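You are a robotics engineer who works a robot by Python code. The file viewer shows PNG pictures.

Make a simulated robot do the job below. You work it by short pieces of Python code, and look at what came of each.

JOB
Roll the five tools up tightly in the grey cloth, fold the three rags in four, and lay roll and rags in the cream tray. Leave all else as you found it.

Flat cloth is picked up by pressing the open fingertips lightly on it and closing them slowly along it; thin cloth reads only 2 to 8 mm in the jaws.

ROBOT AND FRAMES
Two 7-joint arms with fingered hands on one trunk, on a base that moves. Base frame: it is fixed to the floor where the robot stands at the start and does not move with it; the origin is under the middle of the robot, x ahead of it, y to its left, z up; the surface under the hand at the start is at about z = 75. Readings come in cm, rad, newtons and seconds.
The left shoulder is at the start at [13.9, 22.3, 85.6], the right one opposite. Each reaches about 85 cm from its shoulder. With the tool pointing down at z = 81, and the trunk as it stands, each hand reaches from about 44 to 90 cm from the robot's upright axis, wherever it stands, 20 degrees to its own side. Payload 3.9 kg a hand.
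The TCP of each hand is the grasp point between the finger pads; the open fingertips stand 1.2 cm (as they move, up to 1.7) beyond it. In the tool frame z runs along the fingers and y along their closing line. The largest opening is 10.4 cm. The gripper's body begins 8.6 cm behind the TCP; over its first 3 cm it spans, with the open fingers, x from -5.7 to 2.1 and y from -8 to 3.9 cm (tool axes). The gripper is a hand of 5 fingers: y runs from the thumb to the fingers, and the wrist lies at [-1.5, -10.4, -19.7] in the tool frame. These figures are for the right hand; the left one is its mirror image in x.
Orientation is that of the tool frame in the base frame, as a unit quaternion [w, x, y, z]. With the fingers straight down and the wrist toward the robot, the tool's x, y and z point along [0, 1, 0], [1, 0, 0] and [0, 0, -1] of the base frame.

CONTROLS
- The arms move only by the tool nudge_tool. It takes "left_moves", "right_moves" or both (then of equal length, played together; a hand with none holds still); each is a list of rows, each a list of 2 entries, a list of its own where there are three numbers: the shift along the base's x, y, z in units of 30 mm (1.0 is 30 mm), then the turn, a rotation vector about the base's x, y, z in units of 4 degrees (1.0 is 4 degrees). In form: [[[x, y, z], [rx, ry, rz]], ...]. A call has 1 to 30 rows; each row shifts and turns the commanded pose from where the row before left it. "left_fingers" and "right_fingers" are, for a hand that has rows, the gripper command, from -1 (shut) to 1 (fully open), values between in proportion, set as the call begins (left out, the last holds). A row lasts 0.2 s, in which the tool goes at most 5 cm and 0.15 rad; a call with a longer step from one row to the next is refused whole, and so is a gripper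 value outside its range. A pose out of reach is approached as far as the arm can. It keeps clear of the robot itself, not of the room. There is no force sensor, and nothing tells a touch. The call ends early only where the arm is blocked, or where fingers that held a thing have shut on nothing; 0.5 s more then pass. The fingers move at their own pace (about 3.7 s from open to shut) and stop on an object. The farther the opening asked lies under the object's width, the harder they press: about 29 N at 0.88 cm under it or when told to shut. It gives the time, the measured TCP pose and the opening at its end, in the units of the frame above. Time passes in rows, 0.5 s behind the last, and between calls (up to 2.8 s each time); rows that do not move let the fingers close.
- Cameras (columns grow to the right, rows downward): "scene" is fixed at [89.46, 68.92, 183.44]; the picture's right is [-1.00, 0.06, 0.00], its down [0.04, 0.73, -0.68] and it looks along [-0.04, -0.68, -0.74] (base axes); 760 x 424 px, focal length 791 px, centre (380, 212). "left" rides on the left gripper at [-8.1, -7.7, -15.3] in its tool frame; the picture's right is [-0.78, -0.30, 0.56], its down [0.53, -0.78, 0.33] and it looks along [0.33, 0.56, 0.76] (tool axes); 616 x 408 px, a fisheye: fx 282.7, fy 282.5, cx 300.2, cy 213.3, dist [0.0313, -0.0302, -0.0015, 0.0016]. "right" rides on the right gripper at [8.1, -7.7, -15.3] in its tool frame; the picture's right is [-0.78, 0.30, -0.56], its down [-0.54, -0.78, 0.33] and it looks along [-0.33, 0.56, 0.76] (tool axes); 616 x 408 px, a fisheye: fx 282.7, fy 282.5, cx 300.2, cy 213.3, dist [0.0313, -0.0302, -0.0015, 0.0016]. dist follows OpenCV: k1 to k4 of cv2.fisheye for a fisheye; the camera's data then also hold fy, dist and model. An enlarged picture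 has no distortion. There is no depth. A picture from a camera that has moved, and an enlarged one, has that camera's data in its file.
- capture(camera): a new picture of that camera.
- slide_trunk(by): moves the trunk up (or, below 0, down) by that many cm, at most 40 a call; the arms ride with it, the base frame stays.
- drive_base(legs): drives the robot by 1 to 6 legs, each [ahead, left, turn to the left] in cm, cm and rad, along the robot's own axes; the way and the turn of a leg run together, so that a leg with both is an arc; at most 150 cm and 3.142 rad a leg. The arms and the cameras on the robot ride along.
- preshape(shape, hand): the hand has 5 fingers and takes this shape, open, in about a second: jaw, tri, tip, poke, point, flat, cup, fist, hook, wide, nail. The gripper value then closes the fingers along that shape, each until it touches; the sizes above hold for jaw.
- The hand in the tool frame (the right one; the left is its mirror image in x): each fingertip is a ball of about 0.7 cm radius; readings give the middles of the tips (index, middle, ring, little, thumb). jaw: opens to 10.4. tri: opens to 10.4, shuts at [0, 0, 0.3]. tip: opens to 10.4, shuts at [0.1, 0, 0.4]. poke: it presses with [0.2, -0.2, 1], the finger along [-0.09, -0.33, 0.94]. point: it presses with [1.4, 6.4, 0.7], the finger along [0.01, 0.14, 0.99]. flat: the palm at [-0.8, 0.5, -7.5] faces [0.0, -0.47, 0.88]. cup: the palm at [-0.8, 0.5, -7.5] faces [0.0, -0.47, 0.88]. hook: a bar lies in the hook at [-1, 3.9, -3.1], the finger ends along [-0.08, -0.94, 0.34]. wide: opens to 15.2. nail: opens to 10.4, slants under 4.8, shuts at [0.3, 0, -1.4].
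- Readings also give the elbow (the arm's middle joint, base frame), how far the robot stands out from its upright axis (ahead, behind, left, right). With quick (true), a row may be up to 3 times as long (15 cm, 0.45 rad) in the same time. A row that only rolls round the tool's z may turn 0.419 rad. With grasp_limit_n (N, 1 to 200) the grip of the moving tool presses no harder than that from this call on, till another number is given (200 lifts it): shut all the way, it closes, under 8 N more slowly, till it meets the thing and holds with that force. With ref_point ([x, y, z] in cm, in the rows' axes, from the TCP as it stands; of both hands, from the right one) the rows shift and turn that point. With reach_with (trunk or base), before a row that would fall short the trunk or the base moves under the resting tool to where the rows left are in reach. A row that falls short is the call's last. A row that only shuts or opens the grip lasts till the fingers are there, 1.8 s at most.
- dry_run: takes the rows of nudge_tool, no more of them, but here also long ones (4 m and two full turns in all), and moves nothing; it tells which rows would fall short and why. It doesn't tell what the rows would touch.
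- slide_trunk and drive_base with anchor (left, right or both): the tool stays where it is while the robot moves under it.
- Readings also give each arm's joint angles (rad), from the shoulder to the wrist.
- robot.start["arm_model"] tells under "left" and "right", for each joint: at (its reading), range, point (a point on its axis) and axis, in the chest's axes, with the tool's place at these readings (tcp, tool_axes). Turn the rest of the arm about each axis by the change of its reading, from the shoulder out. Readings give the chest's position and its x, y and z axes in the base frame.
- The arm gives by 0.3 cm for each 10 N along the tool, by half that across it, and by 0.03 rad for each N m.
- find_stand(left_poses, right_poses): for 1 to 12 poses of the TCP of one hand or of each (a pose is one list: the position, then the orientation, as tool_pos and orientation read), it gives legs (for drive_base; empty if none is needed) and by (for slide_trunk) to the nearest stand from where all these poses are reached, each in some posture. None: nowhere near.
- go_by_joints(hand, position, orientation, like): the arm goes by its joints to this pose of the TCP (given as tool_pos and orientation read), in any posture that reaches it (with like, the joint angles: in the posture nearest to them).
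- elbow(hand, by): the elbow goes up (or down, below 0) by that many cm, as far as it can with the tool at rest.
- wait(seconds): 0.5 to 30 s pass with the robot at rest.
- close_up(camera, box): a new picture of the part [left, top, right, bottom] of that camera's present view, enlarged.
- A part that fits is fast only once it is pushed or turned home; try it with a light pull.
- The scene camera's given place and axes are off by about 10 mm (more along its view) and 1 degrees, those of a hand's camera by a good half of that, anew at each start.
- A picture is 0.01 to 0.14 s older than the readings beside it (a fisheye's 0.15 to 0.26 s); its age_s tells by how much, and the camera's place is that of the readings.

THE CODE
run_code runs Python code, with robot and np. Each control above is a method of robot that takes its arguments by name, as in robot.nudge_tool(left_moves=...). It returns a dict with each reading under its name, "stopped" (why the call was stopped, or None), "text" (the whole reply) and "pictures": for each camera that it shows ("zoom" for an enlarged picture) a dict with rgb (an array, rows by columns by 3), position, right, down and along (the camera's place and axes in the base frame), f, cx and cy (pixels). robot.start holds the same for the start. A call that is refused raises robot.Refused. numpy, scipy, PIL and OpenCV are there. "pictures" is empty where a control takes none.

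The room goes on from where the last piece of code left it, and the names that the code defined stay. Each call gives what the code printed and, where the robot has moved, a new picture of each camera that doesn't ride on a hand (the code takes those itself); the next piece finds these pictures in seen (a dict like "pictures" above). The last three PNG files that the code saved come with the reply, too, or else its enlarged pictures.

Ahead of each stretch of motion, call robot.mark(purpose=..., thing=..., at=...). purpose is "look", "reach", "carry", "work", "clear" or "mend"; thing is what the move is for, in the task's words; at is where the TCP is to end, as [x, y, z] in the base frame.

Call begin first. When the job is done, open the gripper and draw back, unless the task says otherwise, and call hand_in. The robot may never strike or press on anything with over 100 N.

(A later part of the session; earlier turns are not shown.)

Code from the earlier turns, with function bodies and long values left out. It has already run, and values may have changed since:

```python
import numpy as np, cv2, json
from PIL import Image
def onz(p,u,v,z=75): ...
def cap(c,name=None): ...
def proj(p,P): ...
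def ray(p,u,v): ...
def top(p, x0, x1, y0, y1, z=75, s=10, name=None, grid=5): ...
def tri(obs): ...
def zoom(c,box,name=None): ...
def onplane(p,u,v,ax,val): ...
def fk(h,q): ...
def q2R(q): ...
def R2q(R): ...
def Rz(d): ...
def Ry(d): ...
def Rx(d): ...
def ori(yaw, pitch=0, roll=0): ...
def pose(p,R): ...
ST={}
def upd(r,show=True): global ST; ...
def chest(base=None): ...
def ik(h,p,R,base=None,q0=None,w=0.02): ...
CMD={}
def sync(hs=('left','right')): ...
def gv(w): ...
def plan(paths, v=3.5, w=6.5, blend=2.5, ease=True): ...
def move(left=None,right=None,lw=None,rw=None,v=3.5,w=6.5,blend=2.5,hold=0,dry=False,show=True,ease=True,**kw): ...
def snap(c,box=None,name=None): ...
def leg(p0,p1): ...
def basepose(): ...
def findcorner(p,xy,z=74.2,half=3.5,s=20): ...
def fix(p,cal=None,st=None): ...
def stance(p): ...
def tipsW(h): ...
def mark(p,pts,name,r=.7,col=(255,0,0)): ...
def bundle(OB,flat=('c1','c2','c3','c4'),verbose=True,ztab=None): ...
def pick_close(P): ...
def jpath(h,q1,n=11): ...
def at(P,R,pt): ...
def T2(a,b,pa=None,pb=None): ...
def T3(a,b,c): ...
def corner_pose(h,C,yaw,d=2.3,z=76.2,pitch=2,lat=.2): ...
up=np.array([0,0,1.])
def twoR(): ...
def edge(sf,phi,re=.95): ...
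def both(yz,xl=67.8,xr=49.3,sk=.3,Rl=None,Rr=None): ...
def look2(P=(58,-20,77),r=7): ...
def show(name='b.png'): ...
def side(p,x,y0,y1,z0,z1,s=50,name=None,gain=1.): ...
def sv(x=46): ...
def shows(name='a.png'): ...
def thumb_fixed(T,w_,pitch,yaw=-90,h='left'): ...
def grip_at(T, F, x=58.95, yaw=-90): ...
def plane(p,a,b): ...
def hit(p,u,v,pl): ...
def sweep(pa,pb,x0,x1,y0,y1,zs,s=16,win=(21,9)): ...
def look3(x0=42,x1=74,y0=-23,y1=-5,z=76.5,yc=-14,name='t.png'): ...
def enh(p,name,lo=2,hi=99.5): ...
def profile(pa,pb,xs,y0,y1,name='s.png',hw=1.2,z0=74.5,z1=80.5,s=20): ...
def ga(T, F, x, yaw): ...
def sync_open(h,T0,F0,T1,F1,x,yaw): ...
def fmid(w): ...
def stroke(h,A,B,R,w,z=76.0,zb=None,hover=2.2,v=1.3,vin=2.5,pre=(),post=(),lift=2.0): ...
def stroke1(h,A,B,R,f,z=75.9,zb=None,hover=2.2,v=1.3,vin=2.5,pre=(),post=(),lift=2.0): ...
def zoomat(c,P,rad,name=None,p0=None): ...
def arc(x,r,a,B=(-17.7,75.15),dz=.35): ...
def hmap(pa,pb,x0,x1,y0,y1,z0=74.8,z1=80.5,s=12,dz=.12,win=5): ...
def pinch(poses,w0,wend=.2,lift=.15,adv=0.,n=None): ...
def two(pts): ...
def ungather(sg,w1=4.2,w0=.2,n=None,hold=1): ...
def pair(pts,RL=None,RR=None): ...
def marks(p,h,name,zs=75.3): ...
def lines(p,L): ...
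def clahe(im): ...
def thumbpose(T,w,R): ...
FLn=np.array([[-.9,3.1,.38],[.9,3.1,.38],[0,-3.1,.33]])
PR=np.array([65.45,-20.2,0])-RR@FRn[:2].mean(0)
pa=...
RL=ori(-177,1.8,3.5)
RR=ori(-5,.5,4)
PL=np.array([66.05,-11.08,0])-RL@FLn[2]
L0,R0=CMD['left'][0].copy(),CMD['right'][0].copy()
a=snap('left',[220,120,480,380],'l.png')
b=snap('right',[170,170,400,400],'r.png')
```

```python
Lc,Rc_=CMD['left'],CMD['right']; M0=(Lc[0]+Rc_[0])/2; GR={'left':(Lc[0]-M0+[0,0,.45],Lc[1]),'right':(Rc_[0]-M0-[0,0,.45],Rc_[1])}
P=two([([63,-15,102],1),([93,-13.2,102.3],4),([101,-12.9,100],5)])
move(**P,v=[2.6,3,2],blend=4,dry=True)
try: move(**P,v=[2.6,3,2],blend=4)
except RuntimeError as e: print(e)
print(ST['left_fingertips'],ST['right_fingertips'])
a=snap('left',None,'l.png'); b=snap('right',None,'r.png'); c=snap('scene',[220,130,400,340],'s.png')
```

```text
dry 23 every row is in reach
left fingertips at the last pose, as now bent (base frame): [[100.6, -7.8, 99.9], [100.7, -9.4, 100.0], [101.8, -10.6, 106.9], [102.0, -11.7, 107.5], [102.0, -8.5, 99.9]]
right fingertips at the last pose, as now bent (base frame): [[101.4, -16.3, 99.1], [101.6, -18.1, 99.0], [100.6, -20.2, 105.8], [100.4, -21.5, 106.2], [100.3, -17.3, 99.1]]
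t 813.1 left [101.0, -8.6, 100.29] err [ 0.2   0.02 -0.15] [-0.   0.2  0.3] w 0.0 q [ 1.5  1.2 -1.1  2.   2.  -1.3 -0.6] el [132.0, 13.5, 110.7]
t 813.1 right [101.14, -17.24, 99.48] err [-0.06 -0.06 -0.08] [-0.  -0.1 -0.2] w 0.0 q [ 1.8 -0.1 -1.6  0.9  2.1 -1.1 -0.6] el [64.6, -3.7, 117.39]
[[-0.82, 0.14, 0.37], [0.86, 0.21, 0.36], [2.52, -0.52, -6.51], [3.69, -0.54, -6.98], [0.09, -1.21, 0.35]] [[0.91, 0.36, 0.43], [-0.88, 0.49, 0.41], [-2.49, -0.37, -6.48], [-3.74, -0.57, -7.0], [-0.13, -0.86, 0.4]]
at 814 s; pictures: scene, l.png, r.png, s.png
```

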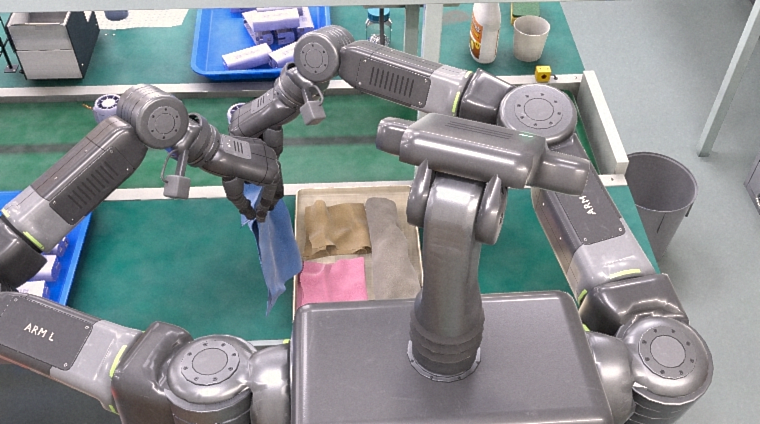

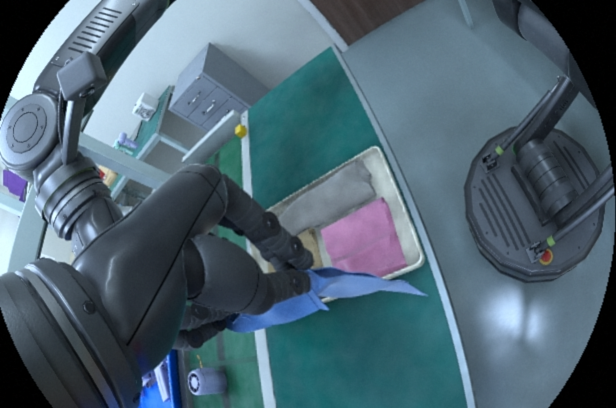

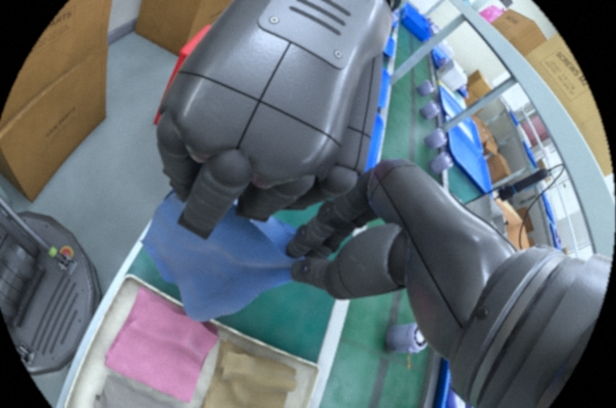

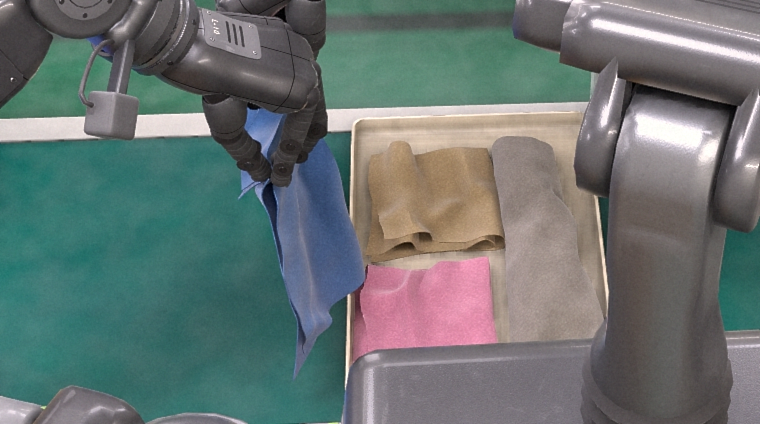

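```python
a2=snap('left',[290,220,450,340],'l.png'); b2=snap('right',[120,180,320,350],'r.png'); c2=snap('scene',[235,190,335,330],'s.png')
```

```text
at 814 s; pictures: l.png, r.png, s.png
```

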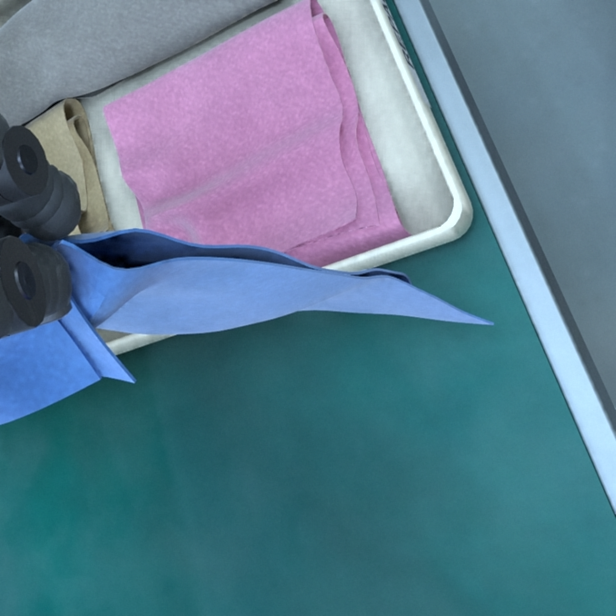

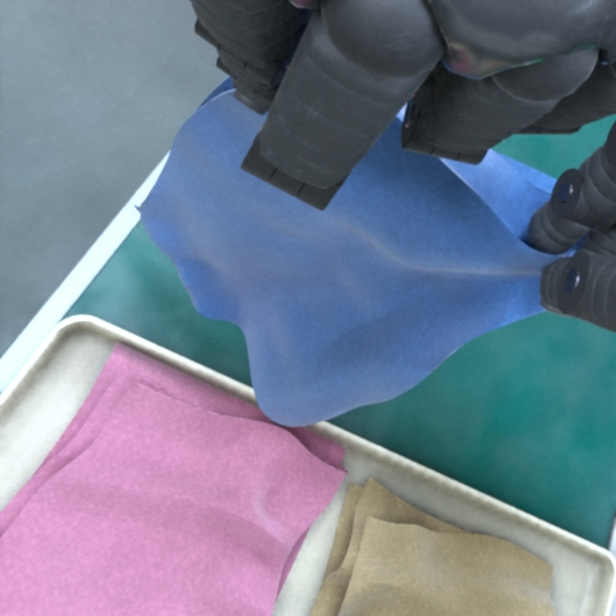

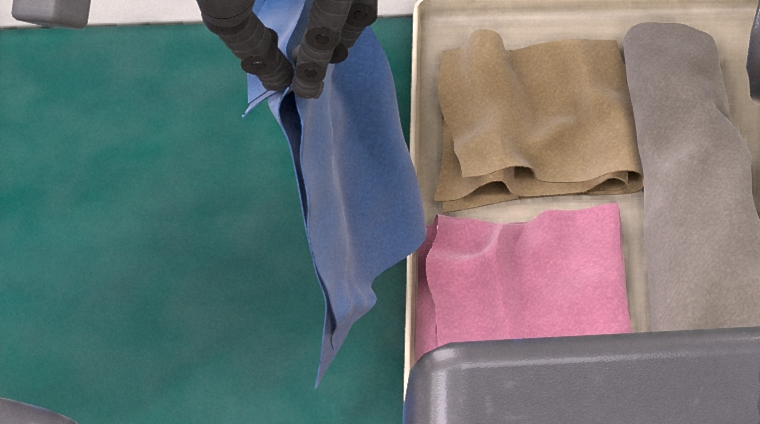

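```python
print('near low',tri([(fix(a2),494,324),(fix(c2),316,389),(fix(b2),135,205)]))
print('near top-layer',tri([(fix(a2),409,281),(fix(c2),332,350)]))
print('far low',tri([(fix(b2),280,424),(fix(c2),424,243)]))
print('flap',tri([(fix(a2),135,382),(fix(c2),243,117)]))
print('pink',onz(fix(b2),119,342,76.2),onz(fix(b2),345,470,76.5),onz(fix(c2),619,203,76.8),onz(fix(a2),310,0,76.8))
print('wall',onz(fix(b2),95,318,77.4),onz(fix(b2),330,428,77.4),'roll',onz(fix(c2),648,300,77.5))
```

```text
near low (array([102.31,  -4.17,  80.48]), [0.06, 0.02, 0.05])
near top-layer (array([100.99,  -5.52,  82.45]), [0.47, 0.47])
far low (array([ 96.76, -14.67,  78.94]), [0.08, 0.08])
flap (array([104.23,  -8.07,  97.55]), [0.01, 0.01])
pink [97.49 -6.56 76.2 ] [ 96.21 -18.94  76.5 ] [ 85.8  -18.64  76.8 ] [85.93 -6.69 76.8 ]
wall [97.85 -5.22 77.4 ] [ 97.57 -17.15  77.4 ] roll [ 84.6  -11.08  77.5 ]
at 814 s; pictures: none, as the robot has not moved
```

```python
GR={'left':(GR['left'][0]+[0,0,-.7],GR['left'][1]),'right':(GR['right'][0]+[0,0,.7],GR['right'][1])}
robot.mark(purpose='work',thing='blue rag: second fold in the cream tray',at=[85,-9,87])
P=two([([103.6,-13.4,99.3],8),([103.8,-13.4,96.6],8)])
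move(**P,v=1.3,dry=True)
move(**P,v=1.3,blend=.8)
a2=snap('left',[290,220,450,340],'l.png'); b2=snap('right',[120,180,320,350],'r.png'); c2=snap('scene',[225,190,325,330],'s.png')
```

```text
dry 6 every row is in reach
left fingertips at the last pose, as now bent (base frame): [[103.1, -8.4, 95.8], [103.4, -9.9, 95.9], [104.5, -11.0, 102.8], [104.7, -12.1, 103.4], [104.6, -9.0, 95.8]]
right fingertips at the last pose, as now bent (base frame): [[104.4, -16.8, 96.4], [104.7, -18.6, 96.3], [103.8, -20.7, 103.1], [103.7, -22.0, 103.5], [103.3, -17.9, 96.4]]
t 816.7 left [103.38, -9.13, 96.18] err [ 0.    0.01 -0.16] [0.1 0.3 0.2] w 0.0 q [ 1.4  1.2 -1.2  2.   1.9 -1.2 -0.7] el [133.0, 15.8, 110.1]
t 816.7 right [104.13, -17.75, 96.74] err [-0.09 -0.09 -0.12] [ 0.3  0.  -0.1] w 0.0 q [ 1.7 -0.3 -1.6  0.7  2.1 -1.1 -0.7] el [69.3, -2.7, 115.0]
at 817 s; pictures: scene, l.png, r.png, s.png
```

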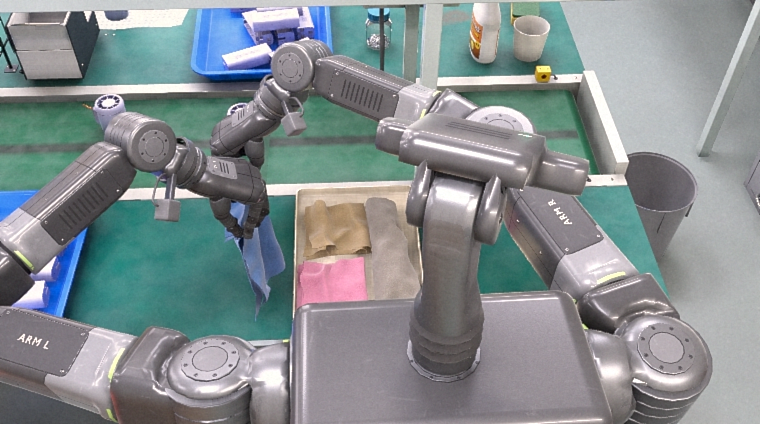

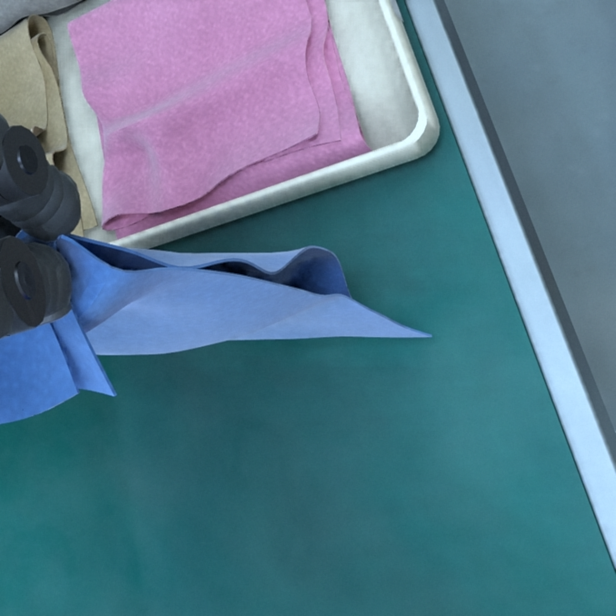

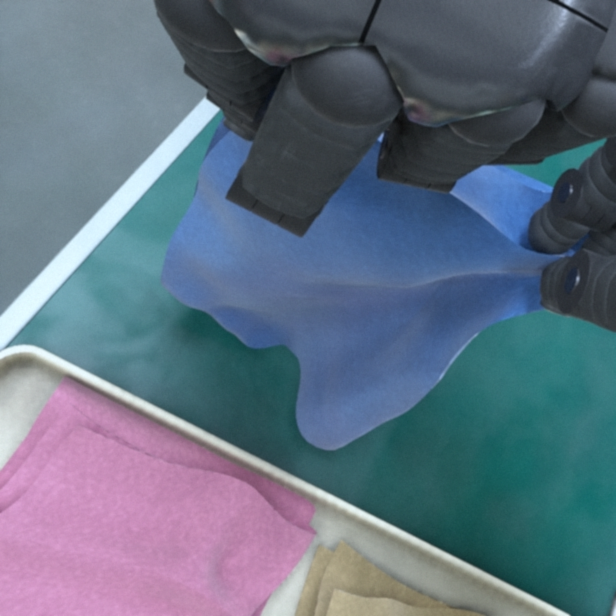

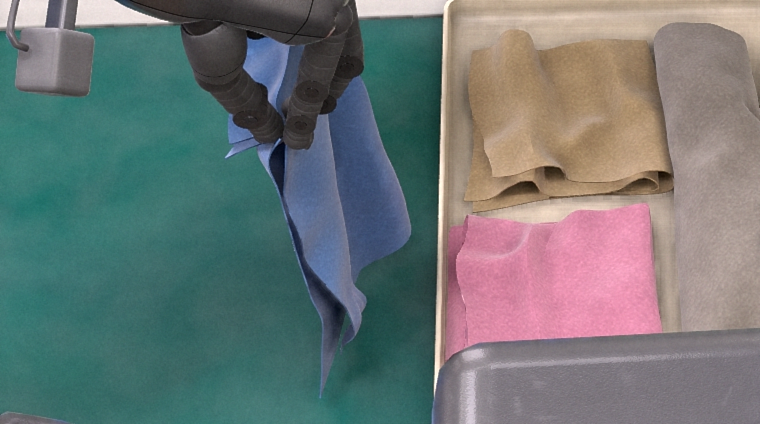

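```python
P=two([([98,-13.6,94.2],6),([91.5,-13.6,89.7],4),([86,-13.6,86.8],3)])
try: move(**P,v=[1.5,1.7,1.4],blend=1.5)
except RuntimeError as e: print(e)
a=snap('left',[250,130,530,408],'l.png'); b=snap('right',[130,150,400,408],'r.png'); c=snap('scene',[260,190,420,320],'s.png')
```

```text
t 820.7 left [85.96, -9.25, 86.44] err [ 0.01  0.06 -0.1 ] [ 0.1 -0.1  0.3] w 0.0 q [ 1.3  0.8 -1.4  2.   1.5 -1.  -0.3] el [124.4, 4.5, 104.4]
t 820.7 right [85.85, -17.89, 86.98] err [-0.2  -0.   -0.08] [ 0.1 -0.   0.2] w 0.0 q [ 1.6  0.3 -1.7  1.4  2.  -0.9 -0.6] el [50.0, -3.9, 111.4]
at 821 s; pictures: scene, l.png, r.png, s.png
```

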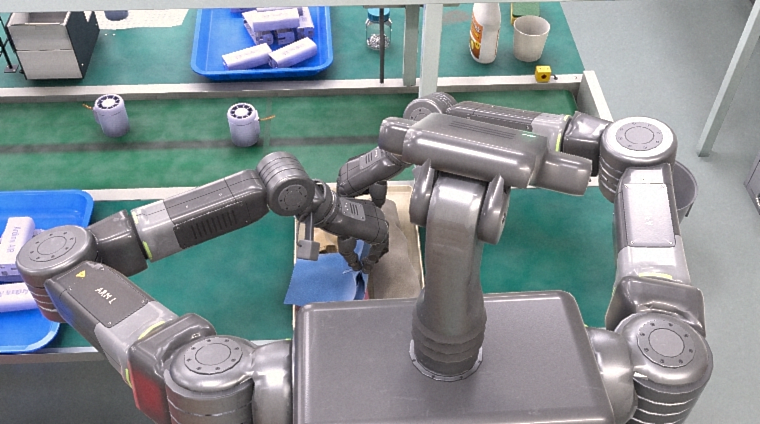

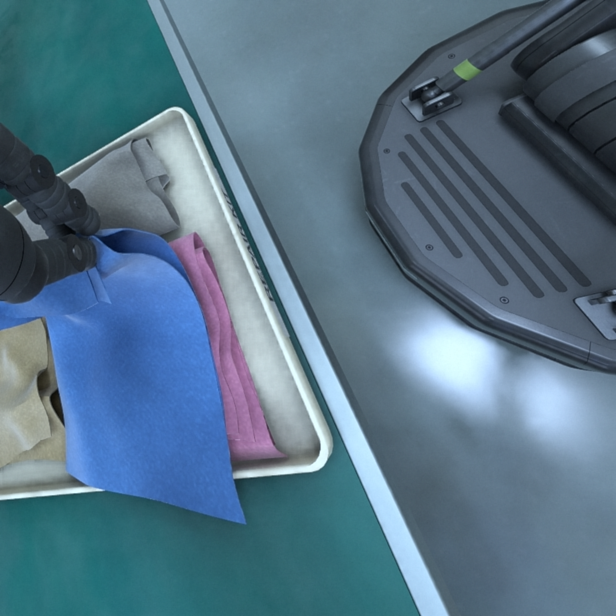

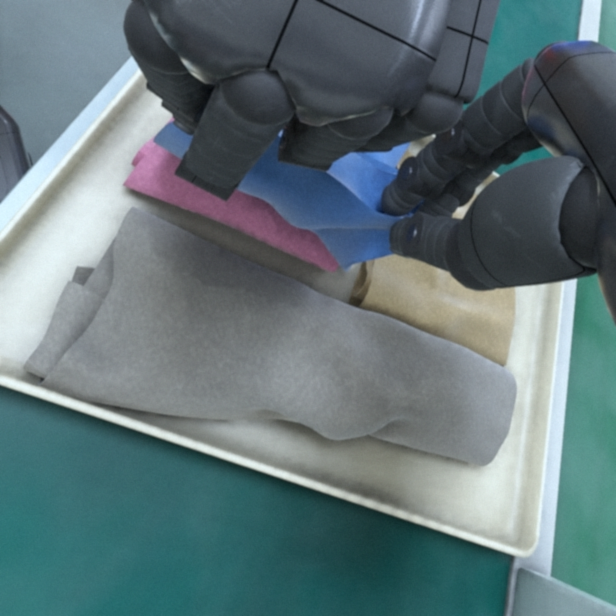

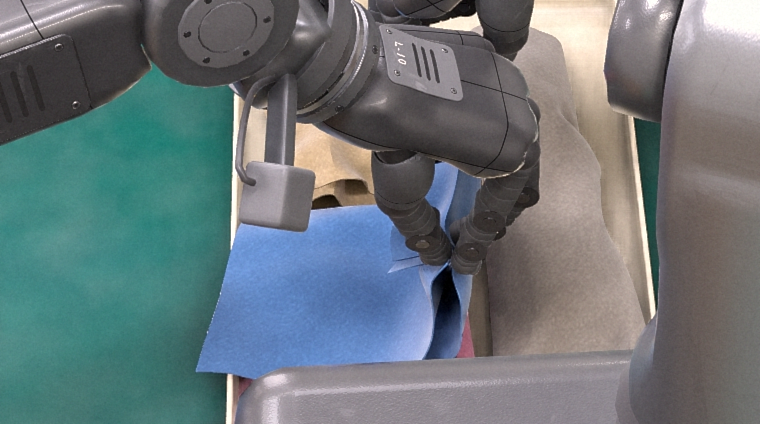

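```python
print(tri([(fix(a),245,524),(fix(c),195,371)]),tri([(fix(a),68,472),(fix(c),241,223)]))
P=two([([84.0,-13.5,86.8],11)])
try: move(**P,v=.6,w=3)
except RuntimeError as e: print(e)
a=snap('left',[250,150,500,408],'l.png'); b=snap('right',[130,150,400,408],'r.png'); c=snap('scene',[260,190,420,320],'s.png')
```

```text
(array([99.58, -9.18, 77.2 ]), [0.04, 0.04]) (array([ 97.04, -19.85,  76.49]), [0.56, 0.56])
t 822.4 left [83.36, -9.22, 86.44] err [ 0.    0.04 -0.1 ] [-0.1  0.3 -0.1] w 0.0 q [ 1.3  0.7 -1.4  2.1  1.3 -1.  -0. ] el [122.7, 3.3, 103.9]
t 822.4 right [84.4, -17.74, 86.96] err [-0.24 -0.   -0.1 ] [ 0.4 -0.2  0.1] w 0.0 q [ 1.6  0.3 -1.7  1.3  2.1 -1.  -0.8] el [49.8, -3.8, 110.4]
at 822 s; pictures: scene, l.png, r.png, s.png
```

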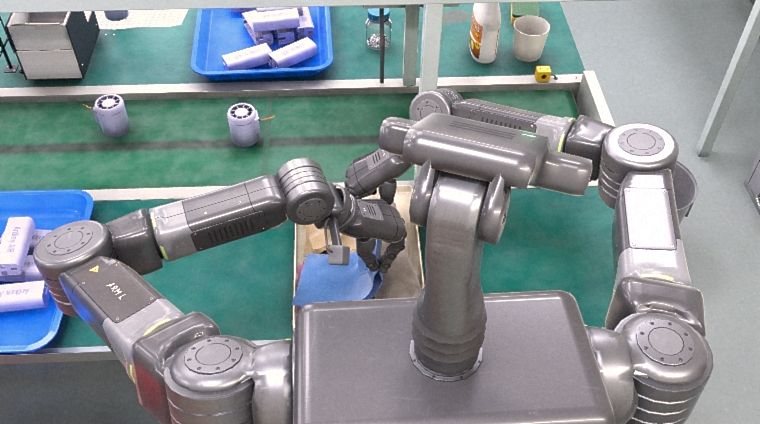

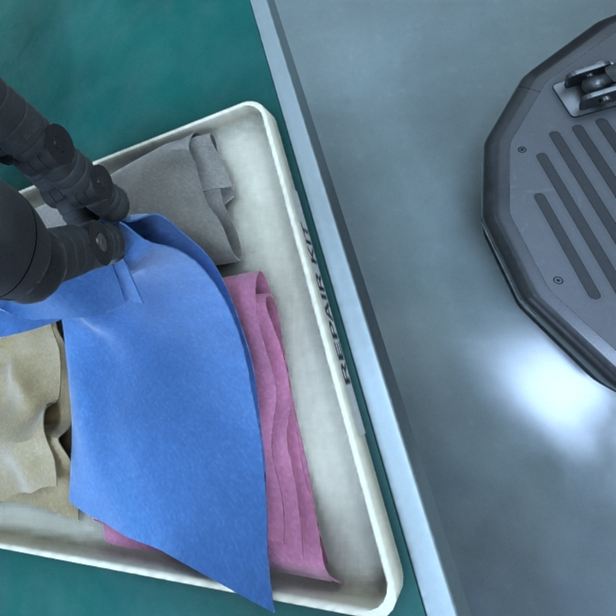

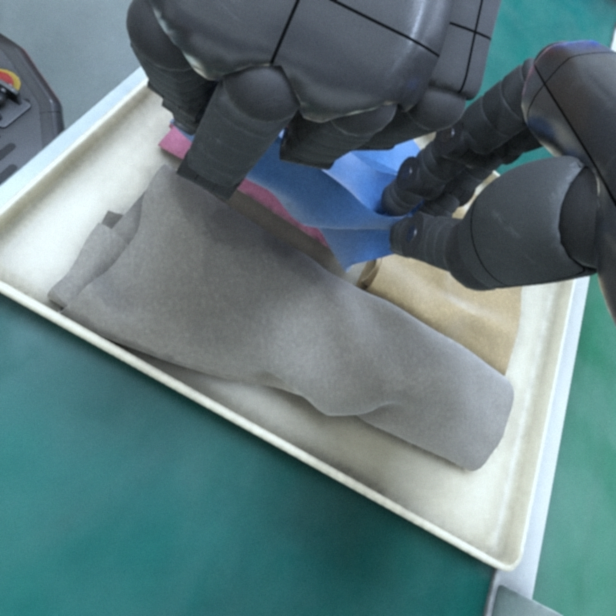

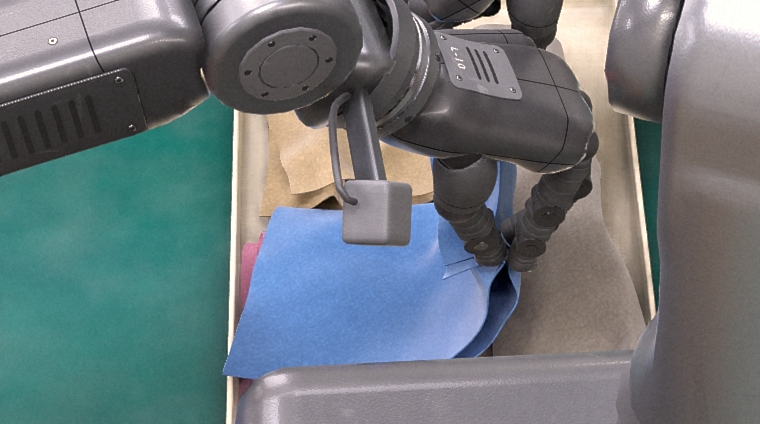

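```python
L0,R0=CMD['left'][0].copy(),CMD['right'][0].copy()
move(left=[(L0+[-1.3,.2,.7],None)],right=[(R0+[.2,.2,-.6],None)],v=.5)
a=snap('left',[250,150,500,408],'l.png'); c=snap('scene',[260,190,420,320],'s.png')
Image.fromarray(top(fix(a),80,100,-26,-3,76.8,30,None,2)).save('r.png')
```

```text
t 823.6 left [82.02, -9.05, 87.13] err [-0.04  0.01 -0.11] [ 0.   0.2 -0.1] w 0.0 q [ 1.3  0.7 -1.4  2.1  1.3 -1.   0. ] el [121.8, 2.4, 104.5]
t 823.6 right [84.67, -17.59, 86.35] err [-0.17 -0.05 -0.11] [ 0.3 -0.1  0.1] w 0.0 q [ 1.6  0.3 -1.7  1.3  2.1 -1.  -0.8] el [50.1, -3.8, 110.0]
at 824 s; pictures: scene, l.png, s.png, r.png
```

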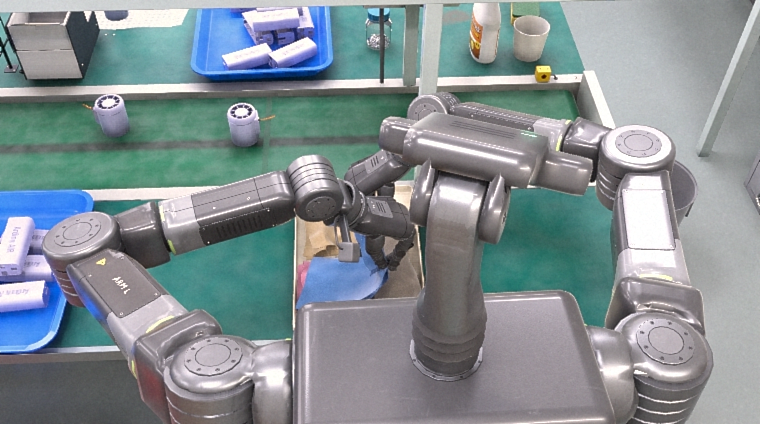

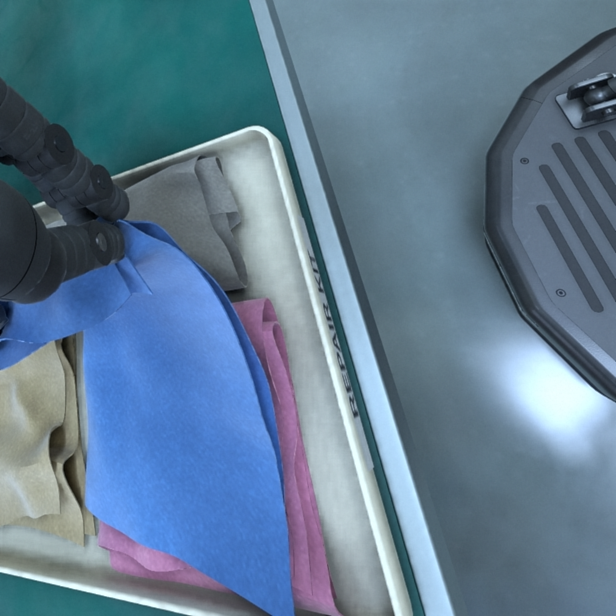

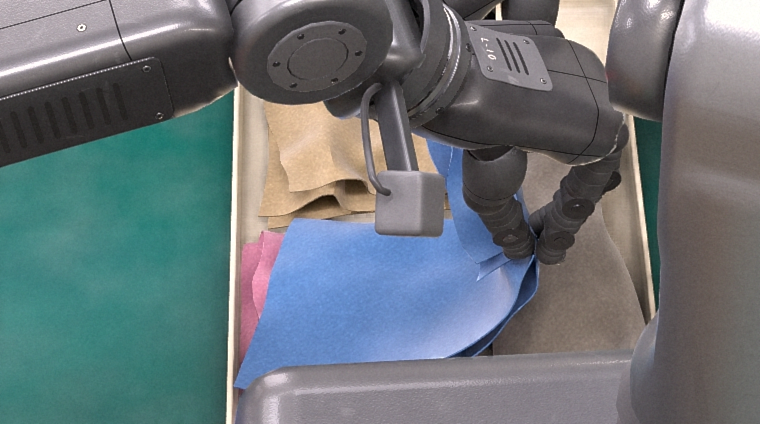

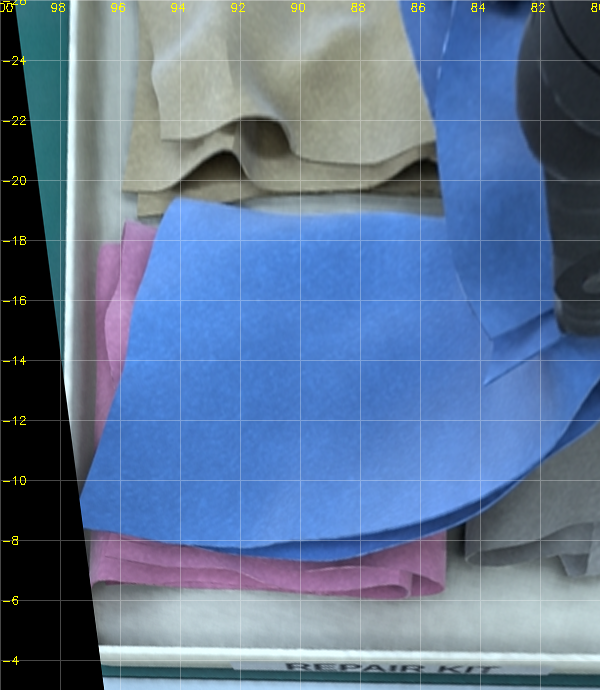

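```python
GR={h:(GR[h][0]*[1,1,0],GR[h][1]) for h in GR}
P=two([([84.8,-13.3,85.6],10),([88.8,-13.5,84.2],3),([92.0,-13.65,81.4],-2.5),([91.0,-13.65,78.8],-2.5)])
robot.mark(purpose='work',thing='blue rag: second fold in the cream tray',at=P['left'][-1][0].tolist())
try: move(**P,v=[1.2,1.5,1.5,.9],blend=.8)
except RuntimeError as e: print(e)
a=snap('left',[220,150,470,400],'l.png'); b=snap('right',[170,150,400,400],'r.png'); c=snap('scene',[270,210,410,320],'s.png')
```

```text
t 826.6 left [91.33, -9.38, 78.73] err [-0.03  0.   -0.07] [0.  0.1 0.2] w 0.0 q [ 1.2  0.9 -1.4  1.9  1.6 -0.9 -0.7] el [126.8, 8.1, 102.1]
t 826.6 right [90.47, -17.95, 78.7] err [-0.17 -0.03 -0.1 ] [0.3 0.1 0.1] w 0.0 q [ 1.5  0.2 -1.8  1.2  1.9 -0.7 -0.6] el [54.7, -4.3, 107.3]
at 827 s; pictures: scene, l.png, r.png, s.png
```

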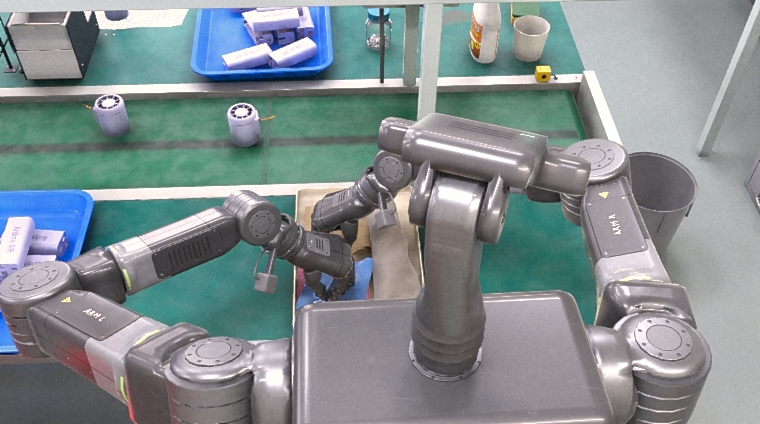

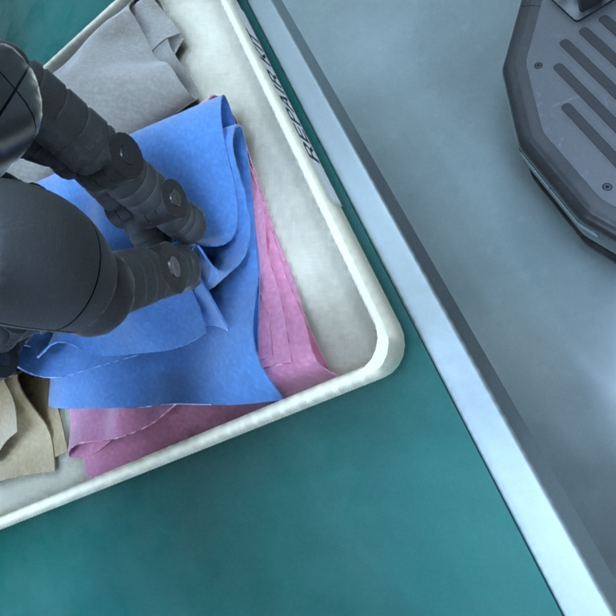

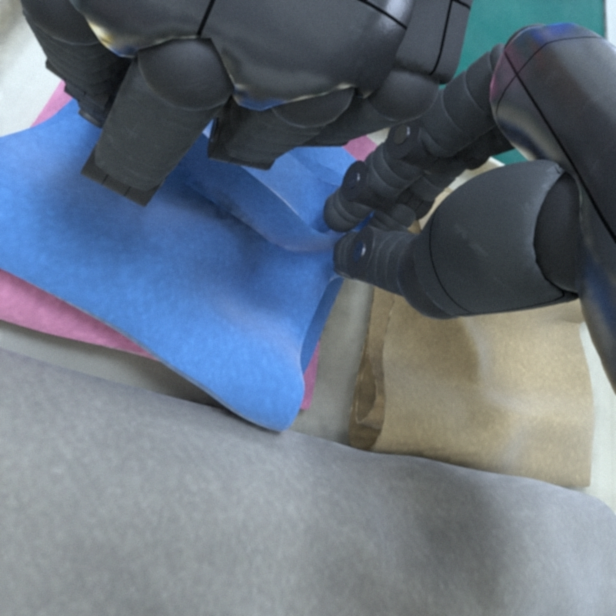

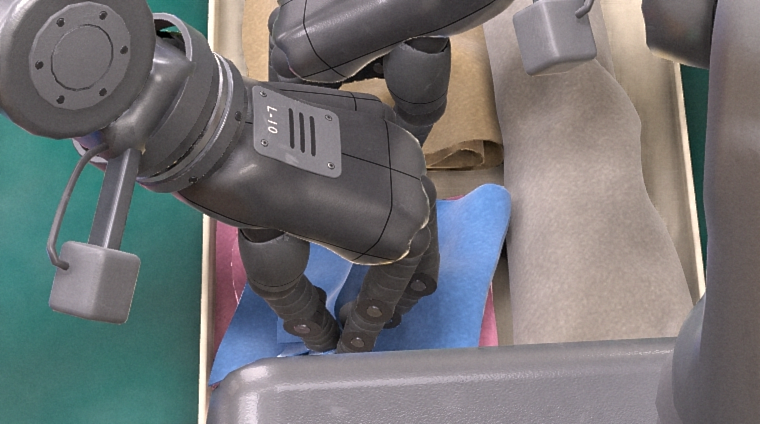

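```python
robot.mark(purpose='clear',thing='blue rag: let go',at=[96,-9,85])
L0,R0=CMD['left'][0].copy(),CMD['right'][0].copy()
move(left=[(L0+[.7,0,.2],None),(L0+[1.2,0,3],None),(L0+[4,0,6.5],None)],right=[(R0+[.7,0,.2],None),(R0+[1,0,3],None),(R0+[-6,-1,8],None)],v=[.18,1.1,2.4],lw=3.4,rw=3.4,ease=False,blend=0)
a=zoomat('left',[91,-13,77],7.5,'l.png'); b=zoomat('right',[91,-13,77],8,'r.png'); c=snap('scene',[270,210,410,320],'s.png')
```

```text
t 829.3 left [95.29, -9.32, 85.25] err [-0.07  0.06 -0.05] [0.  0.1 0.3] w 3.45 q [ 1.3  1.  -1.3  2.   1.8 -1.  -0.8] el [129.5, 10.2, 105.6]
t 829.3 right [84.41, -19.01, 86.79] err [-0.23 -0.09 -0.01] [ 0.1 -0.1  0. ] w 3.46 q [ 1.7  0.3 -1.8  1.4  2.  -0.8 -0.6] el [48.8, -3.5, 111.8]
at 829 s; pictures: scene, l.png, r.png, s.png
```

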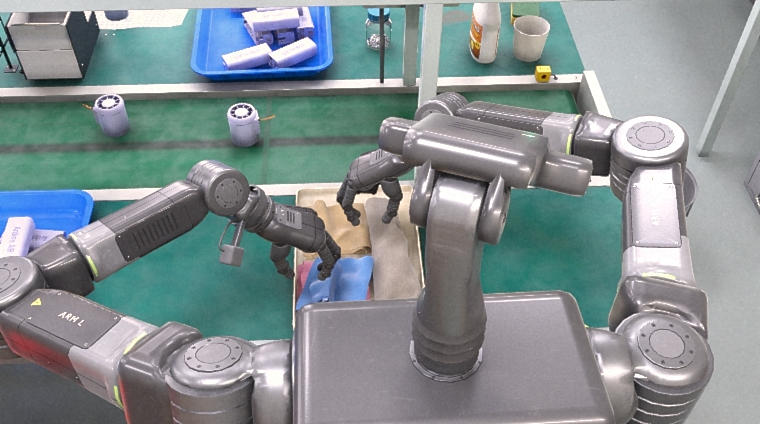

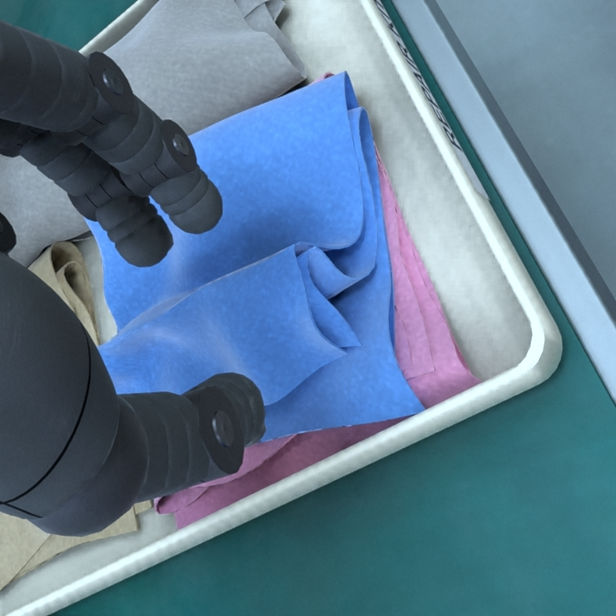

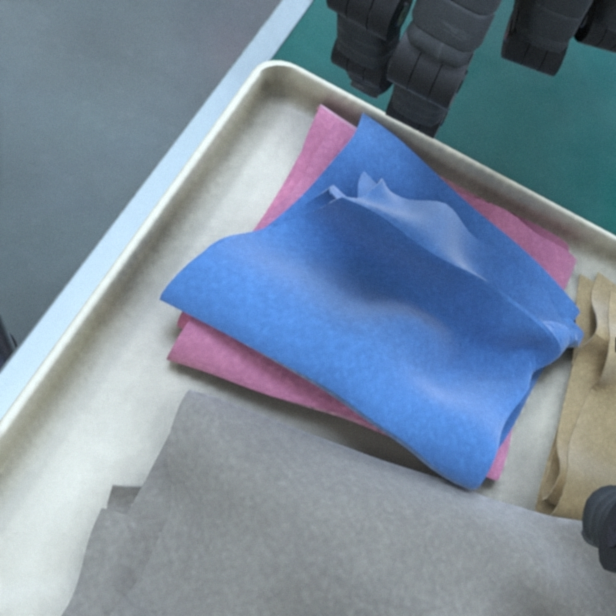

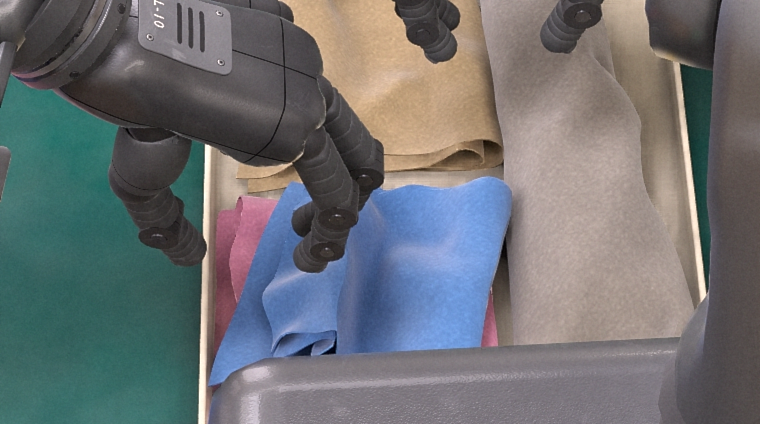

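```python
A,B,C=fix(a),fix(b),fix(c)
i1=clahe(top(A,82,99,-23,-4,77.5,32,None,2)); i2=clahe(top(B,82,99,-23,-4,77.5,32,None,2))
Image.fromarray(np.hstack([i1,i2])).save('s.png')
print('inner corner',tri([(A,359,346),(B,364,172)]),'top corner',tri([(A,345,353),(B,381,179)]),'ridge near',tri([(A,296,245),(B,335,196)]))
print('low corner',tri([(A,426,407),(B,363,114)]),'spine near',tri([(A,346,72),(B,161,299)]))
print('ridge far',tri([(B,583,338),(C,303,190)]))
```

```text
inner corner (array([94.94, -9.36, 76.59]), [0.07, 0.07]) top corner (array([94.94, -9.98, 76.59]), [0.03, 0.03]) ridge near (array([91.97, -9.04, 78.77]), [0.13, 0.13])
low corner (array([97.51, -8.22, 76.64]), [0.01, 0.01]) spine near (array([86.5 , -5.7 , 77.21]), [0.01, 0.01])
ridge far (array([ 93.61, -21.27,  73.7 ]), [0.14, 0.14])
at 829 s; pictures: s.png
```

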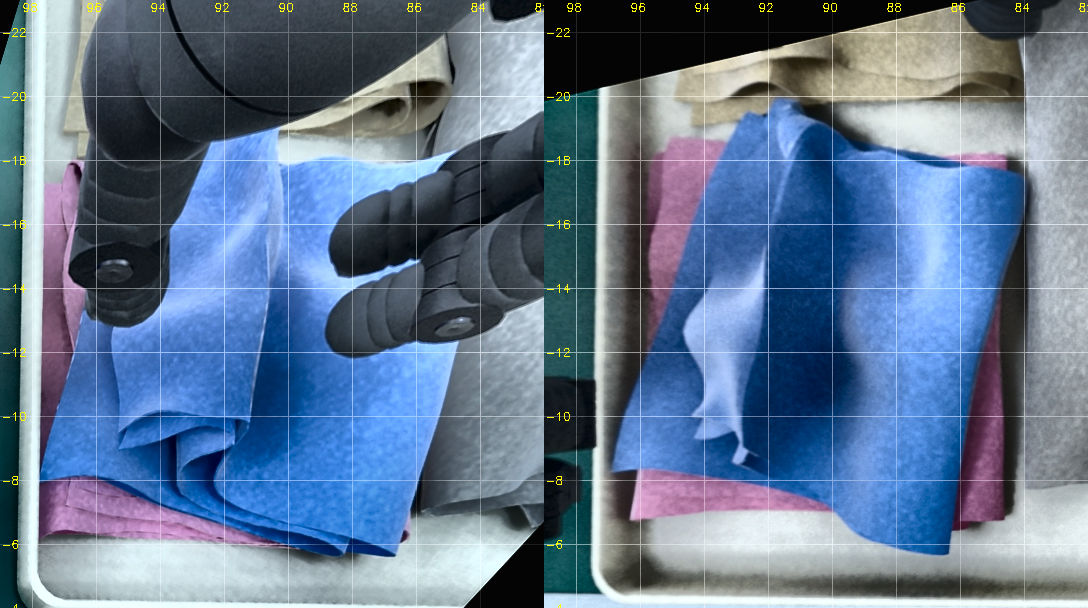

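```python
R1=ori(-186,1.5,0); R2=ori(-186,1.0,0)
robot.mark(purpose='work',thing='blue rag: spread the pleat flat',at=[91.5,-12,77.2])
pA=thumbpose([94.25,-12.4,76.88],3.4,R1)
move(left=[(pA+3.0*up,R1),(pA,R1)],v=[1.6,.8],blend=.3)
print(tipsW('left')[[0,1,4]])
pC=thumbpose([95.1,-12.5,76.9],6.2,R2)
move(left=[(pC,R2)],v=.1,ease=False,hold=1,lw=6.2)
print(tipsW('left')[[0,1,4]])
a=zoomat('left',[91,-13,77],7.5,'l.png'); b=zoomat('right',[91,-13,77],8,'r.png'); c=snap('scene',[270,210,410,320],'s.png')
```

```text
t 831.4 left [91.82, -12.09, 77.14] err [-0.03  0.06 -0.07] [-0.2  0.3  0.3] w 3.45 q [ 1.2  0.8 -1.4  1.7  1.8 -1.  -1. ] el [124.5, 6.0, 101.4]
[[ 89.54 -11.05  76.87]
 [ 89.29 -12.69  76.88]
 [ 94.29 -12.34  76.82]]
t 833.3 left [91.3, -11.99, 77.12] err [-0.01  0.11 -0.12] [-0.2  0.3  0.3] w 3.72 q [ 1.2  0.8 -1.4  1.7  1.8 -1.  -1. ] el [124.2, 5.7, 101.4]
[[ 89.02 -10.95  76.83]
 [ 88.77 -12.59  76.84]
 [ 94.03 -12.12  76.74]]
at 834 s; pictures: scene, l.png, r.png, s.png
```

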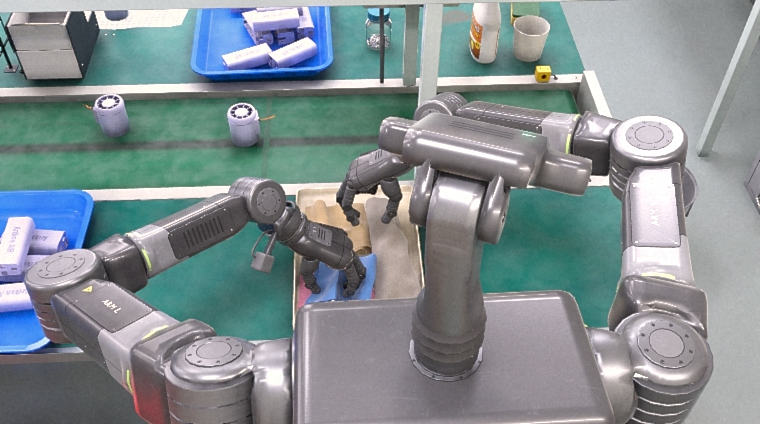

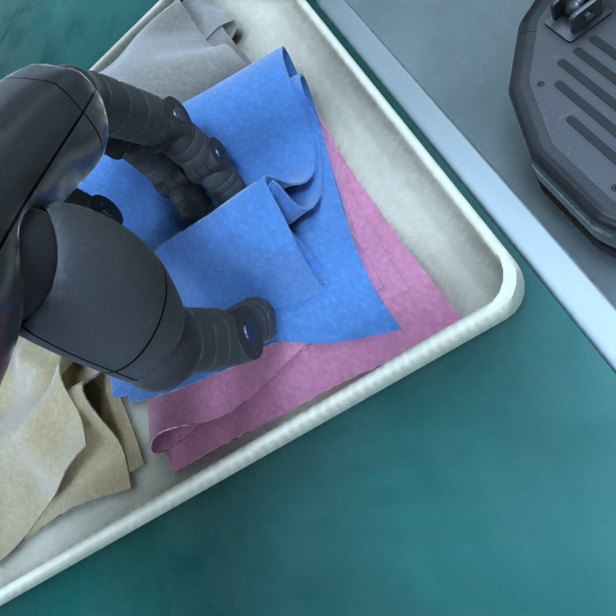

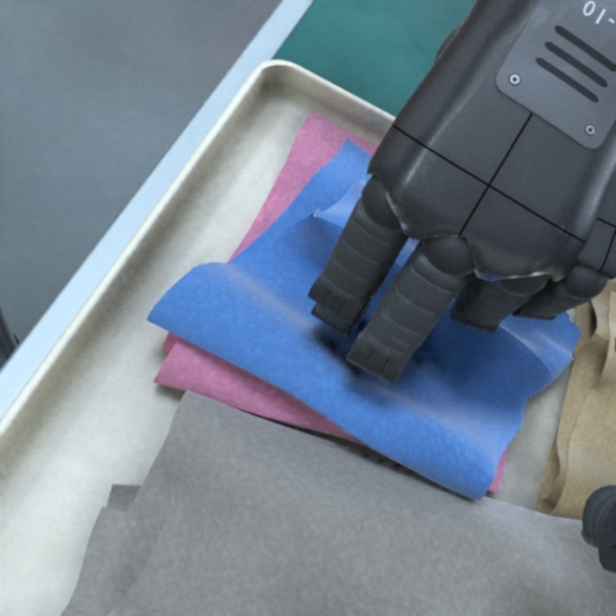

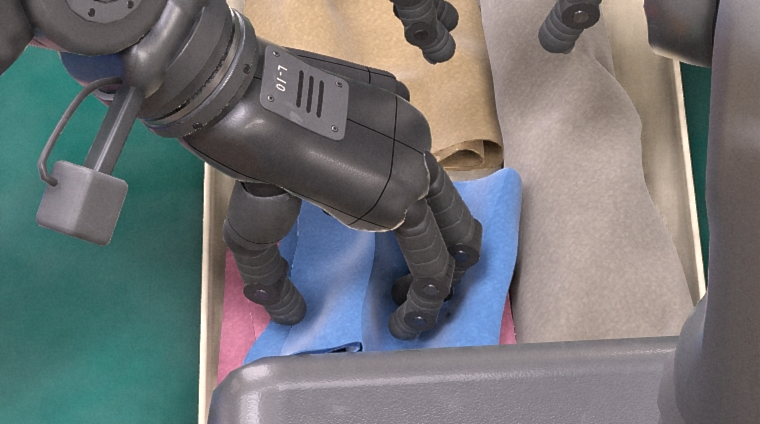

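```python
R3=ori(-186,3.2,0); p=CMD['left'][0]+[-.2,0,.16]
move(left=[(p,R3)],v=.07,ease=False,hold=2)
print(tipsW('left')[[0,1,4]])
a=zoomat('left',[91,-13,77],7.5,'l.png'); b=zoomat('right',[91,-13,77],8,'r.png'); c=snap('scene',[270,210,410,320],'s.png')
```

```text
t 834.9 left [91.07, -12.0, 77.25] err [-0.04  0.1  -0.15] [-0.2 -0.1  0.3] w 3.01 q [ 1.2  0.8 -1.4  1.7  1.8 -1.  -1. ] el [124.3, 5.9, 101.1]
[[ 89.12 -10.94  76.98]
 [ 89.02 -12.7   77.03]
 [ 93.6  -12.23  76.88]]
at 835 s; pictures: scene, l.png, r.png, s.png
```

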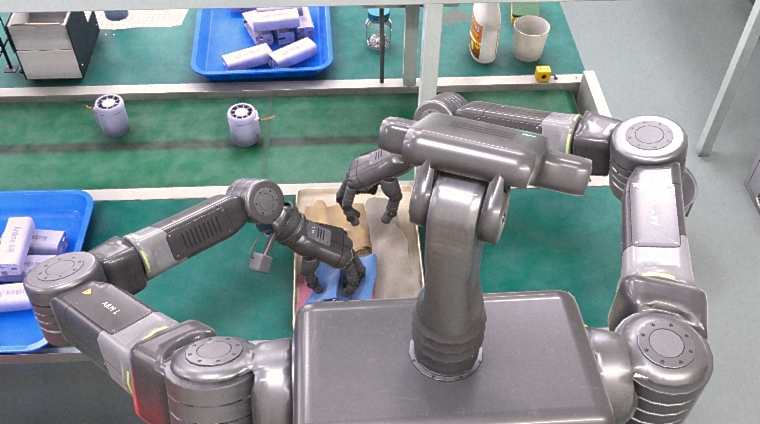

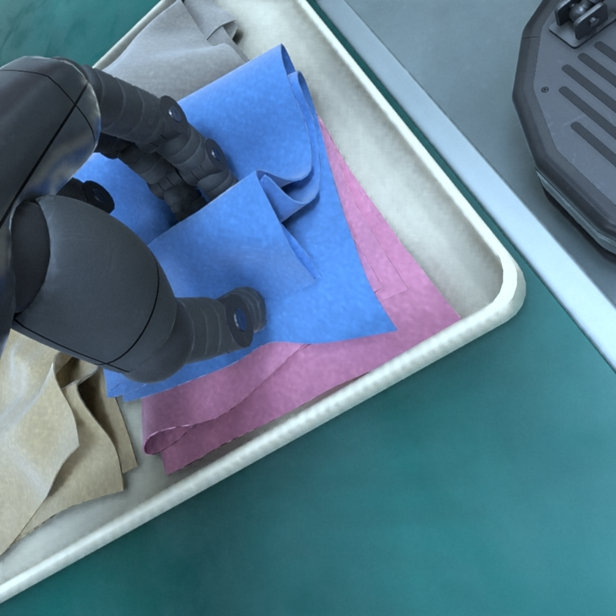

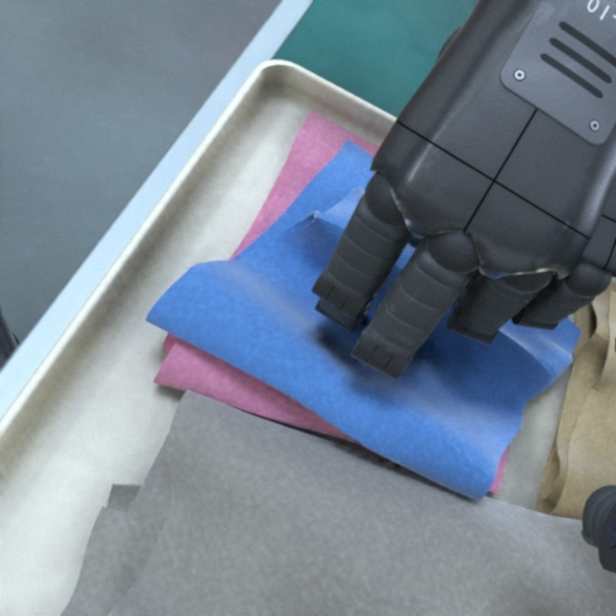

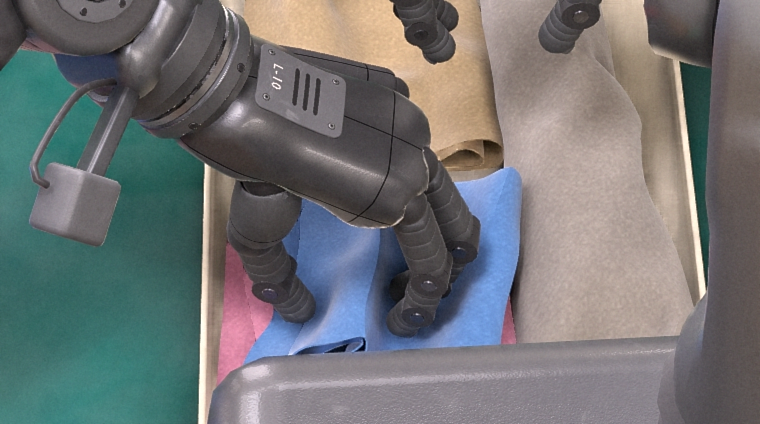

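```python
import inspect
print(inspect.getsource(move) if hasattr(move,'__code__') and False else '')
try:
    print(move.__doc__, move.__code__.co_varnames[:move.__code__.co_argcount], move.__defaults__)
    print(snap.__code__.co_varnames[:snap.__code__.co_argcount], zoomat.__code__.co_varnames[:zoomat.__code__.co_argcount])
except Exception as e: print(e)
print(CMD)
print(ST.keys() if hasattr(ST,'keys') else ST)
print(tipsW('left'))
snap('scene',[270,170,440,320],'a.png')
snap('left',None,'b.png')
snap('right',None,'c.png')
```

```text
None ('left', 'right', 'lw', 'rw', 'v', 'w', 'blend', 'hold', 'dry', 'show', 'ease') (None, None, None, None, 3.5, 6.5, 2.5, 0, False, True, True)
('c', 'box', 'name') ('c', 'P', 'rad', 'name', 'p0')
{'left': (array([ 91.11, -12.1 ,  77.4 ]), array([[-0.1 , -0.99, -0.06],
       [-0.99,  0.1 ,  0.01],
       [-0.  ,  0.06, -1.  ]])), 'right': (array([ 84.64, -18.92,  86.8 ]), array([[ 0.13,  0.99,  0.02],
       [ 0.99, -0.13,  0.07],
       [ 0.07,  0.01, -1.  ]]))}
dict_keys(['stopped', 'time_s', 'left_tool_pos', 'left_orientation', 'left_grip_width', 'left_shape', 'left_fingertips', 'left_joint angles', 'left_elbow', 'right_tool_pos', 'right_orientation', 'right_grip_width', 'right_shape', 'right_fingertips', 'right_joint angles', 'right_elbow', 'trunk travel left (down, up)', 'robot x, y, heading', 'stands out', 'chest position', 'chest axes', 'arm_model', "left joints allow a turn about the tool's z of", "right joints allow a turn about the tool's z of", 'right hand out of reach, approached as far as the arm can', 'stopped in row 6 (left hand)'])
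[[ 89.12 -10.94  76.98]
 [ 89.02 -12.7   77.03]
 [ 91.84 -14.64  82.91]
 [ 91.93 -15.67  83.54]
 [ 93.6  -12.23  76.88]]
at 835 s; pictures: a.png, b.png, c.png
```

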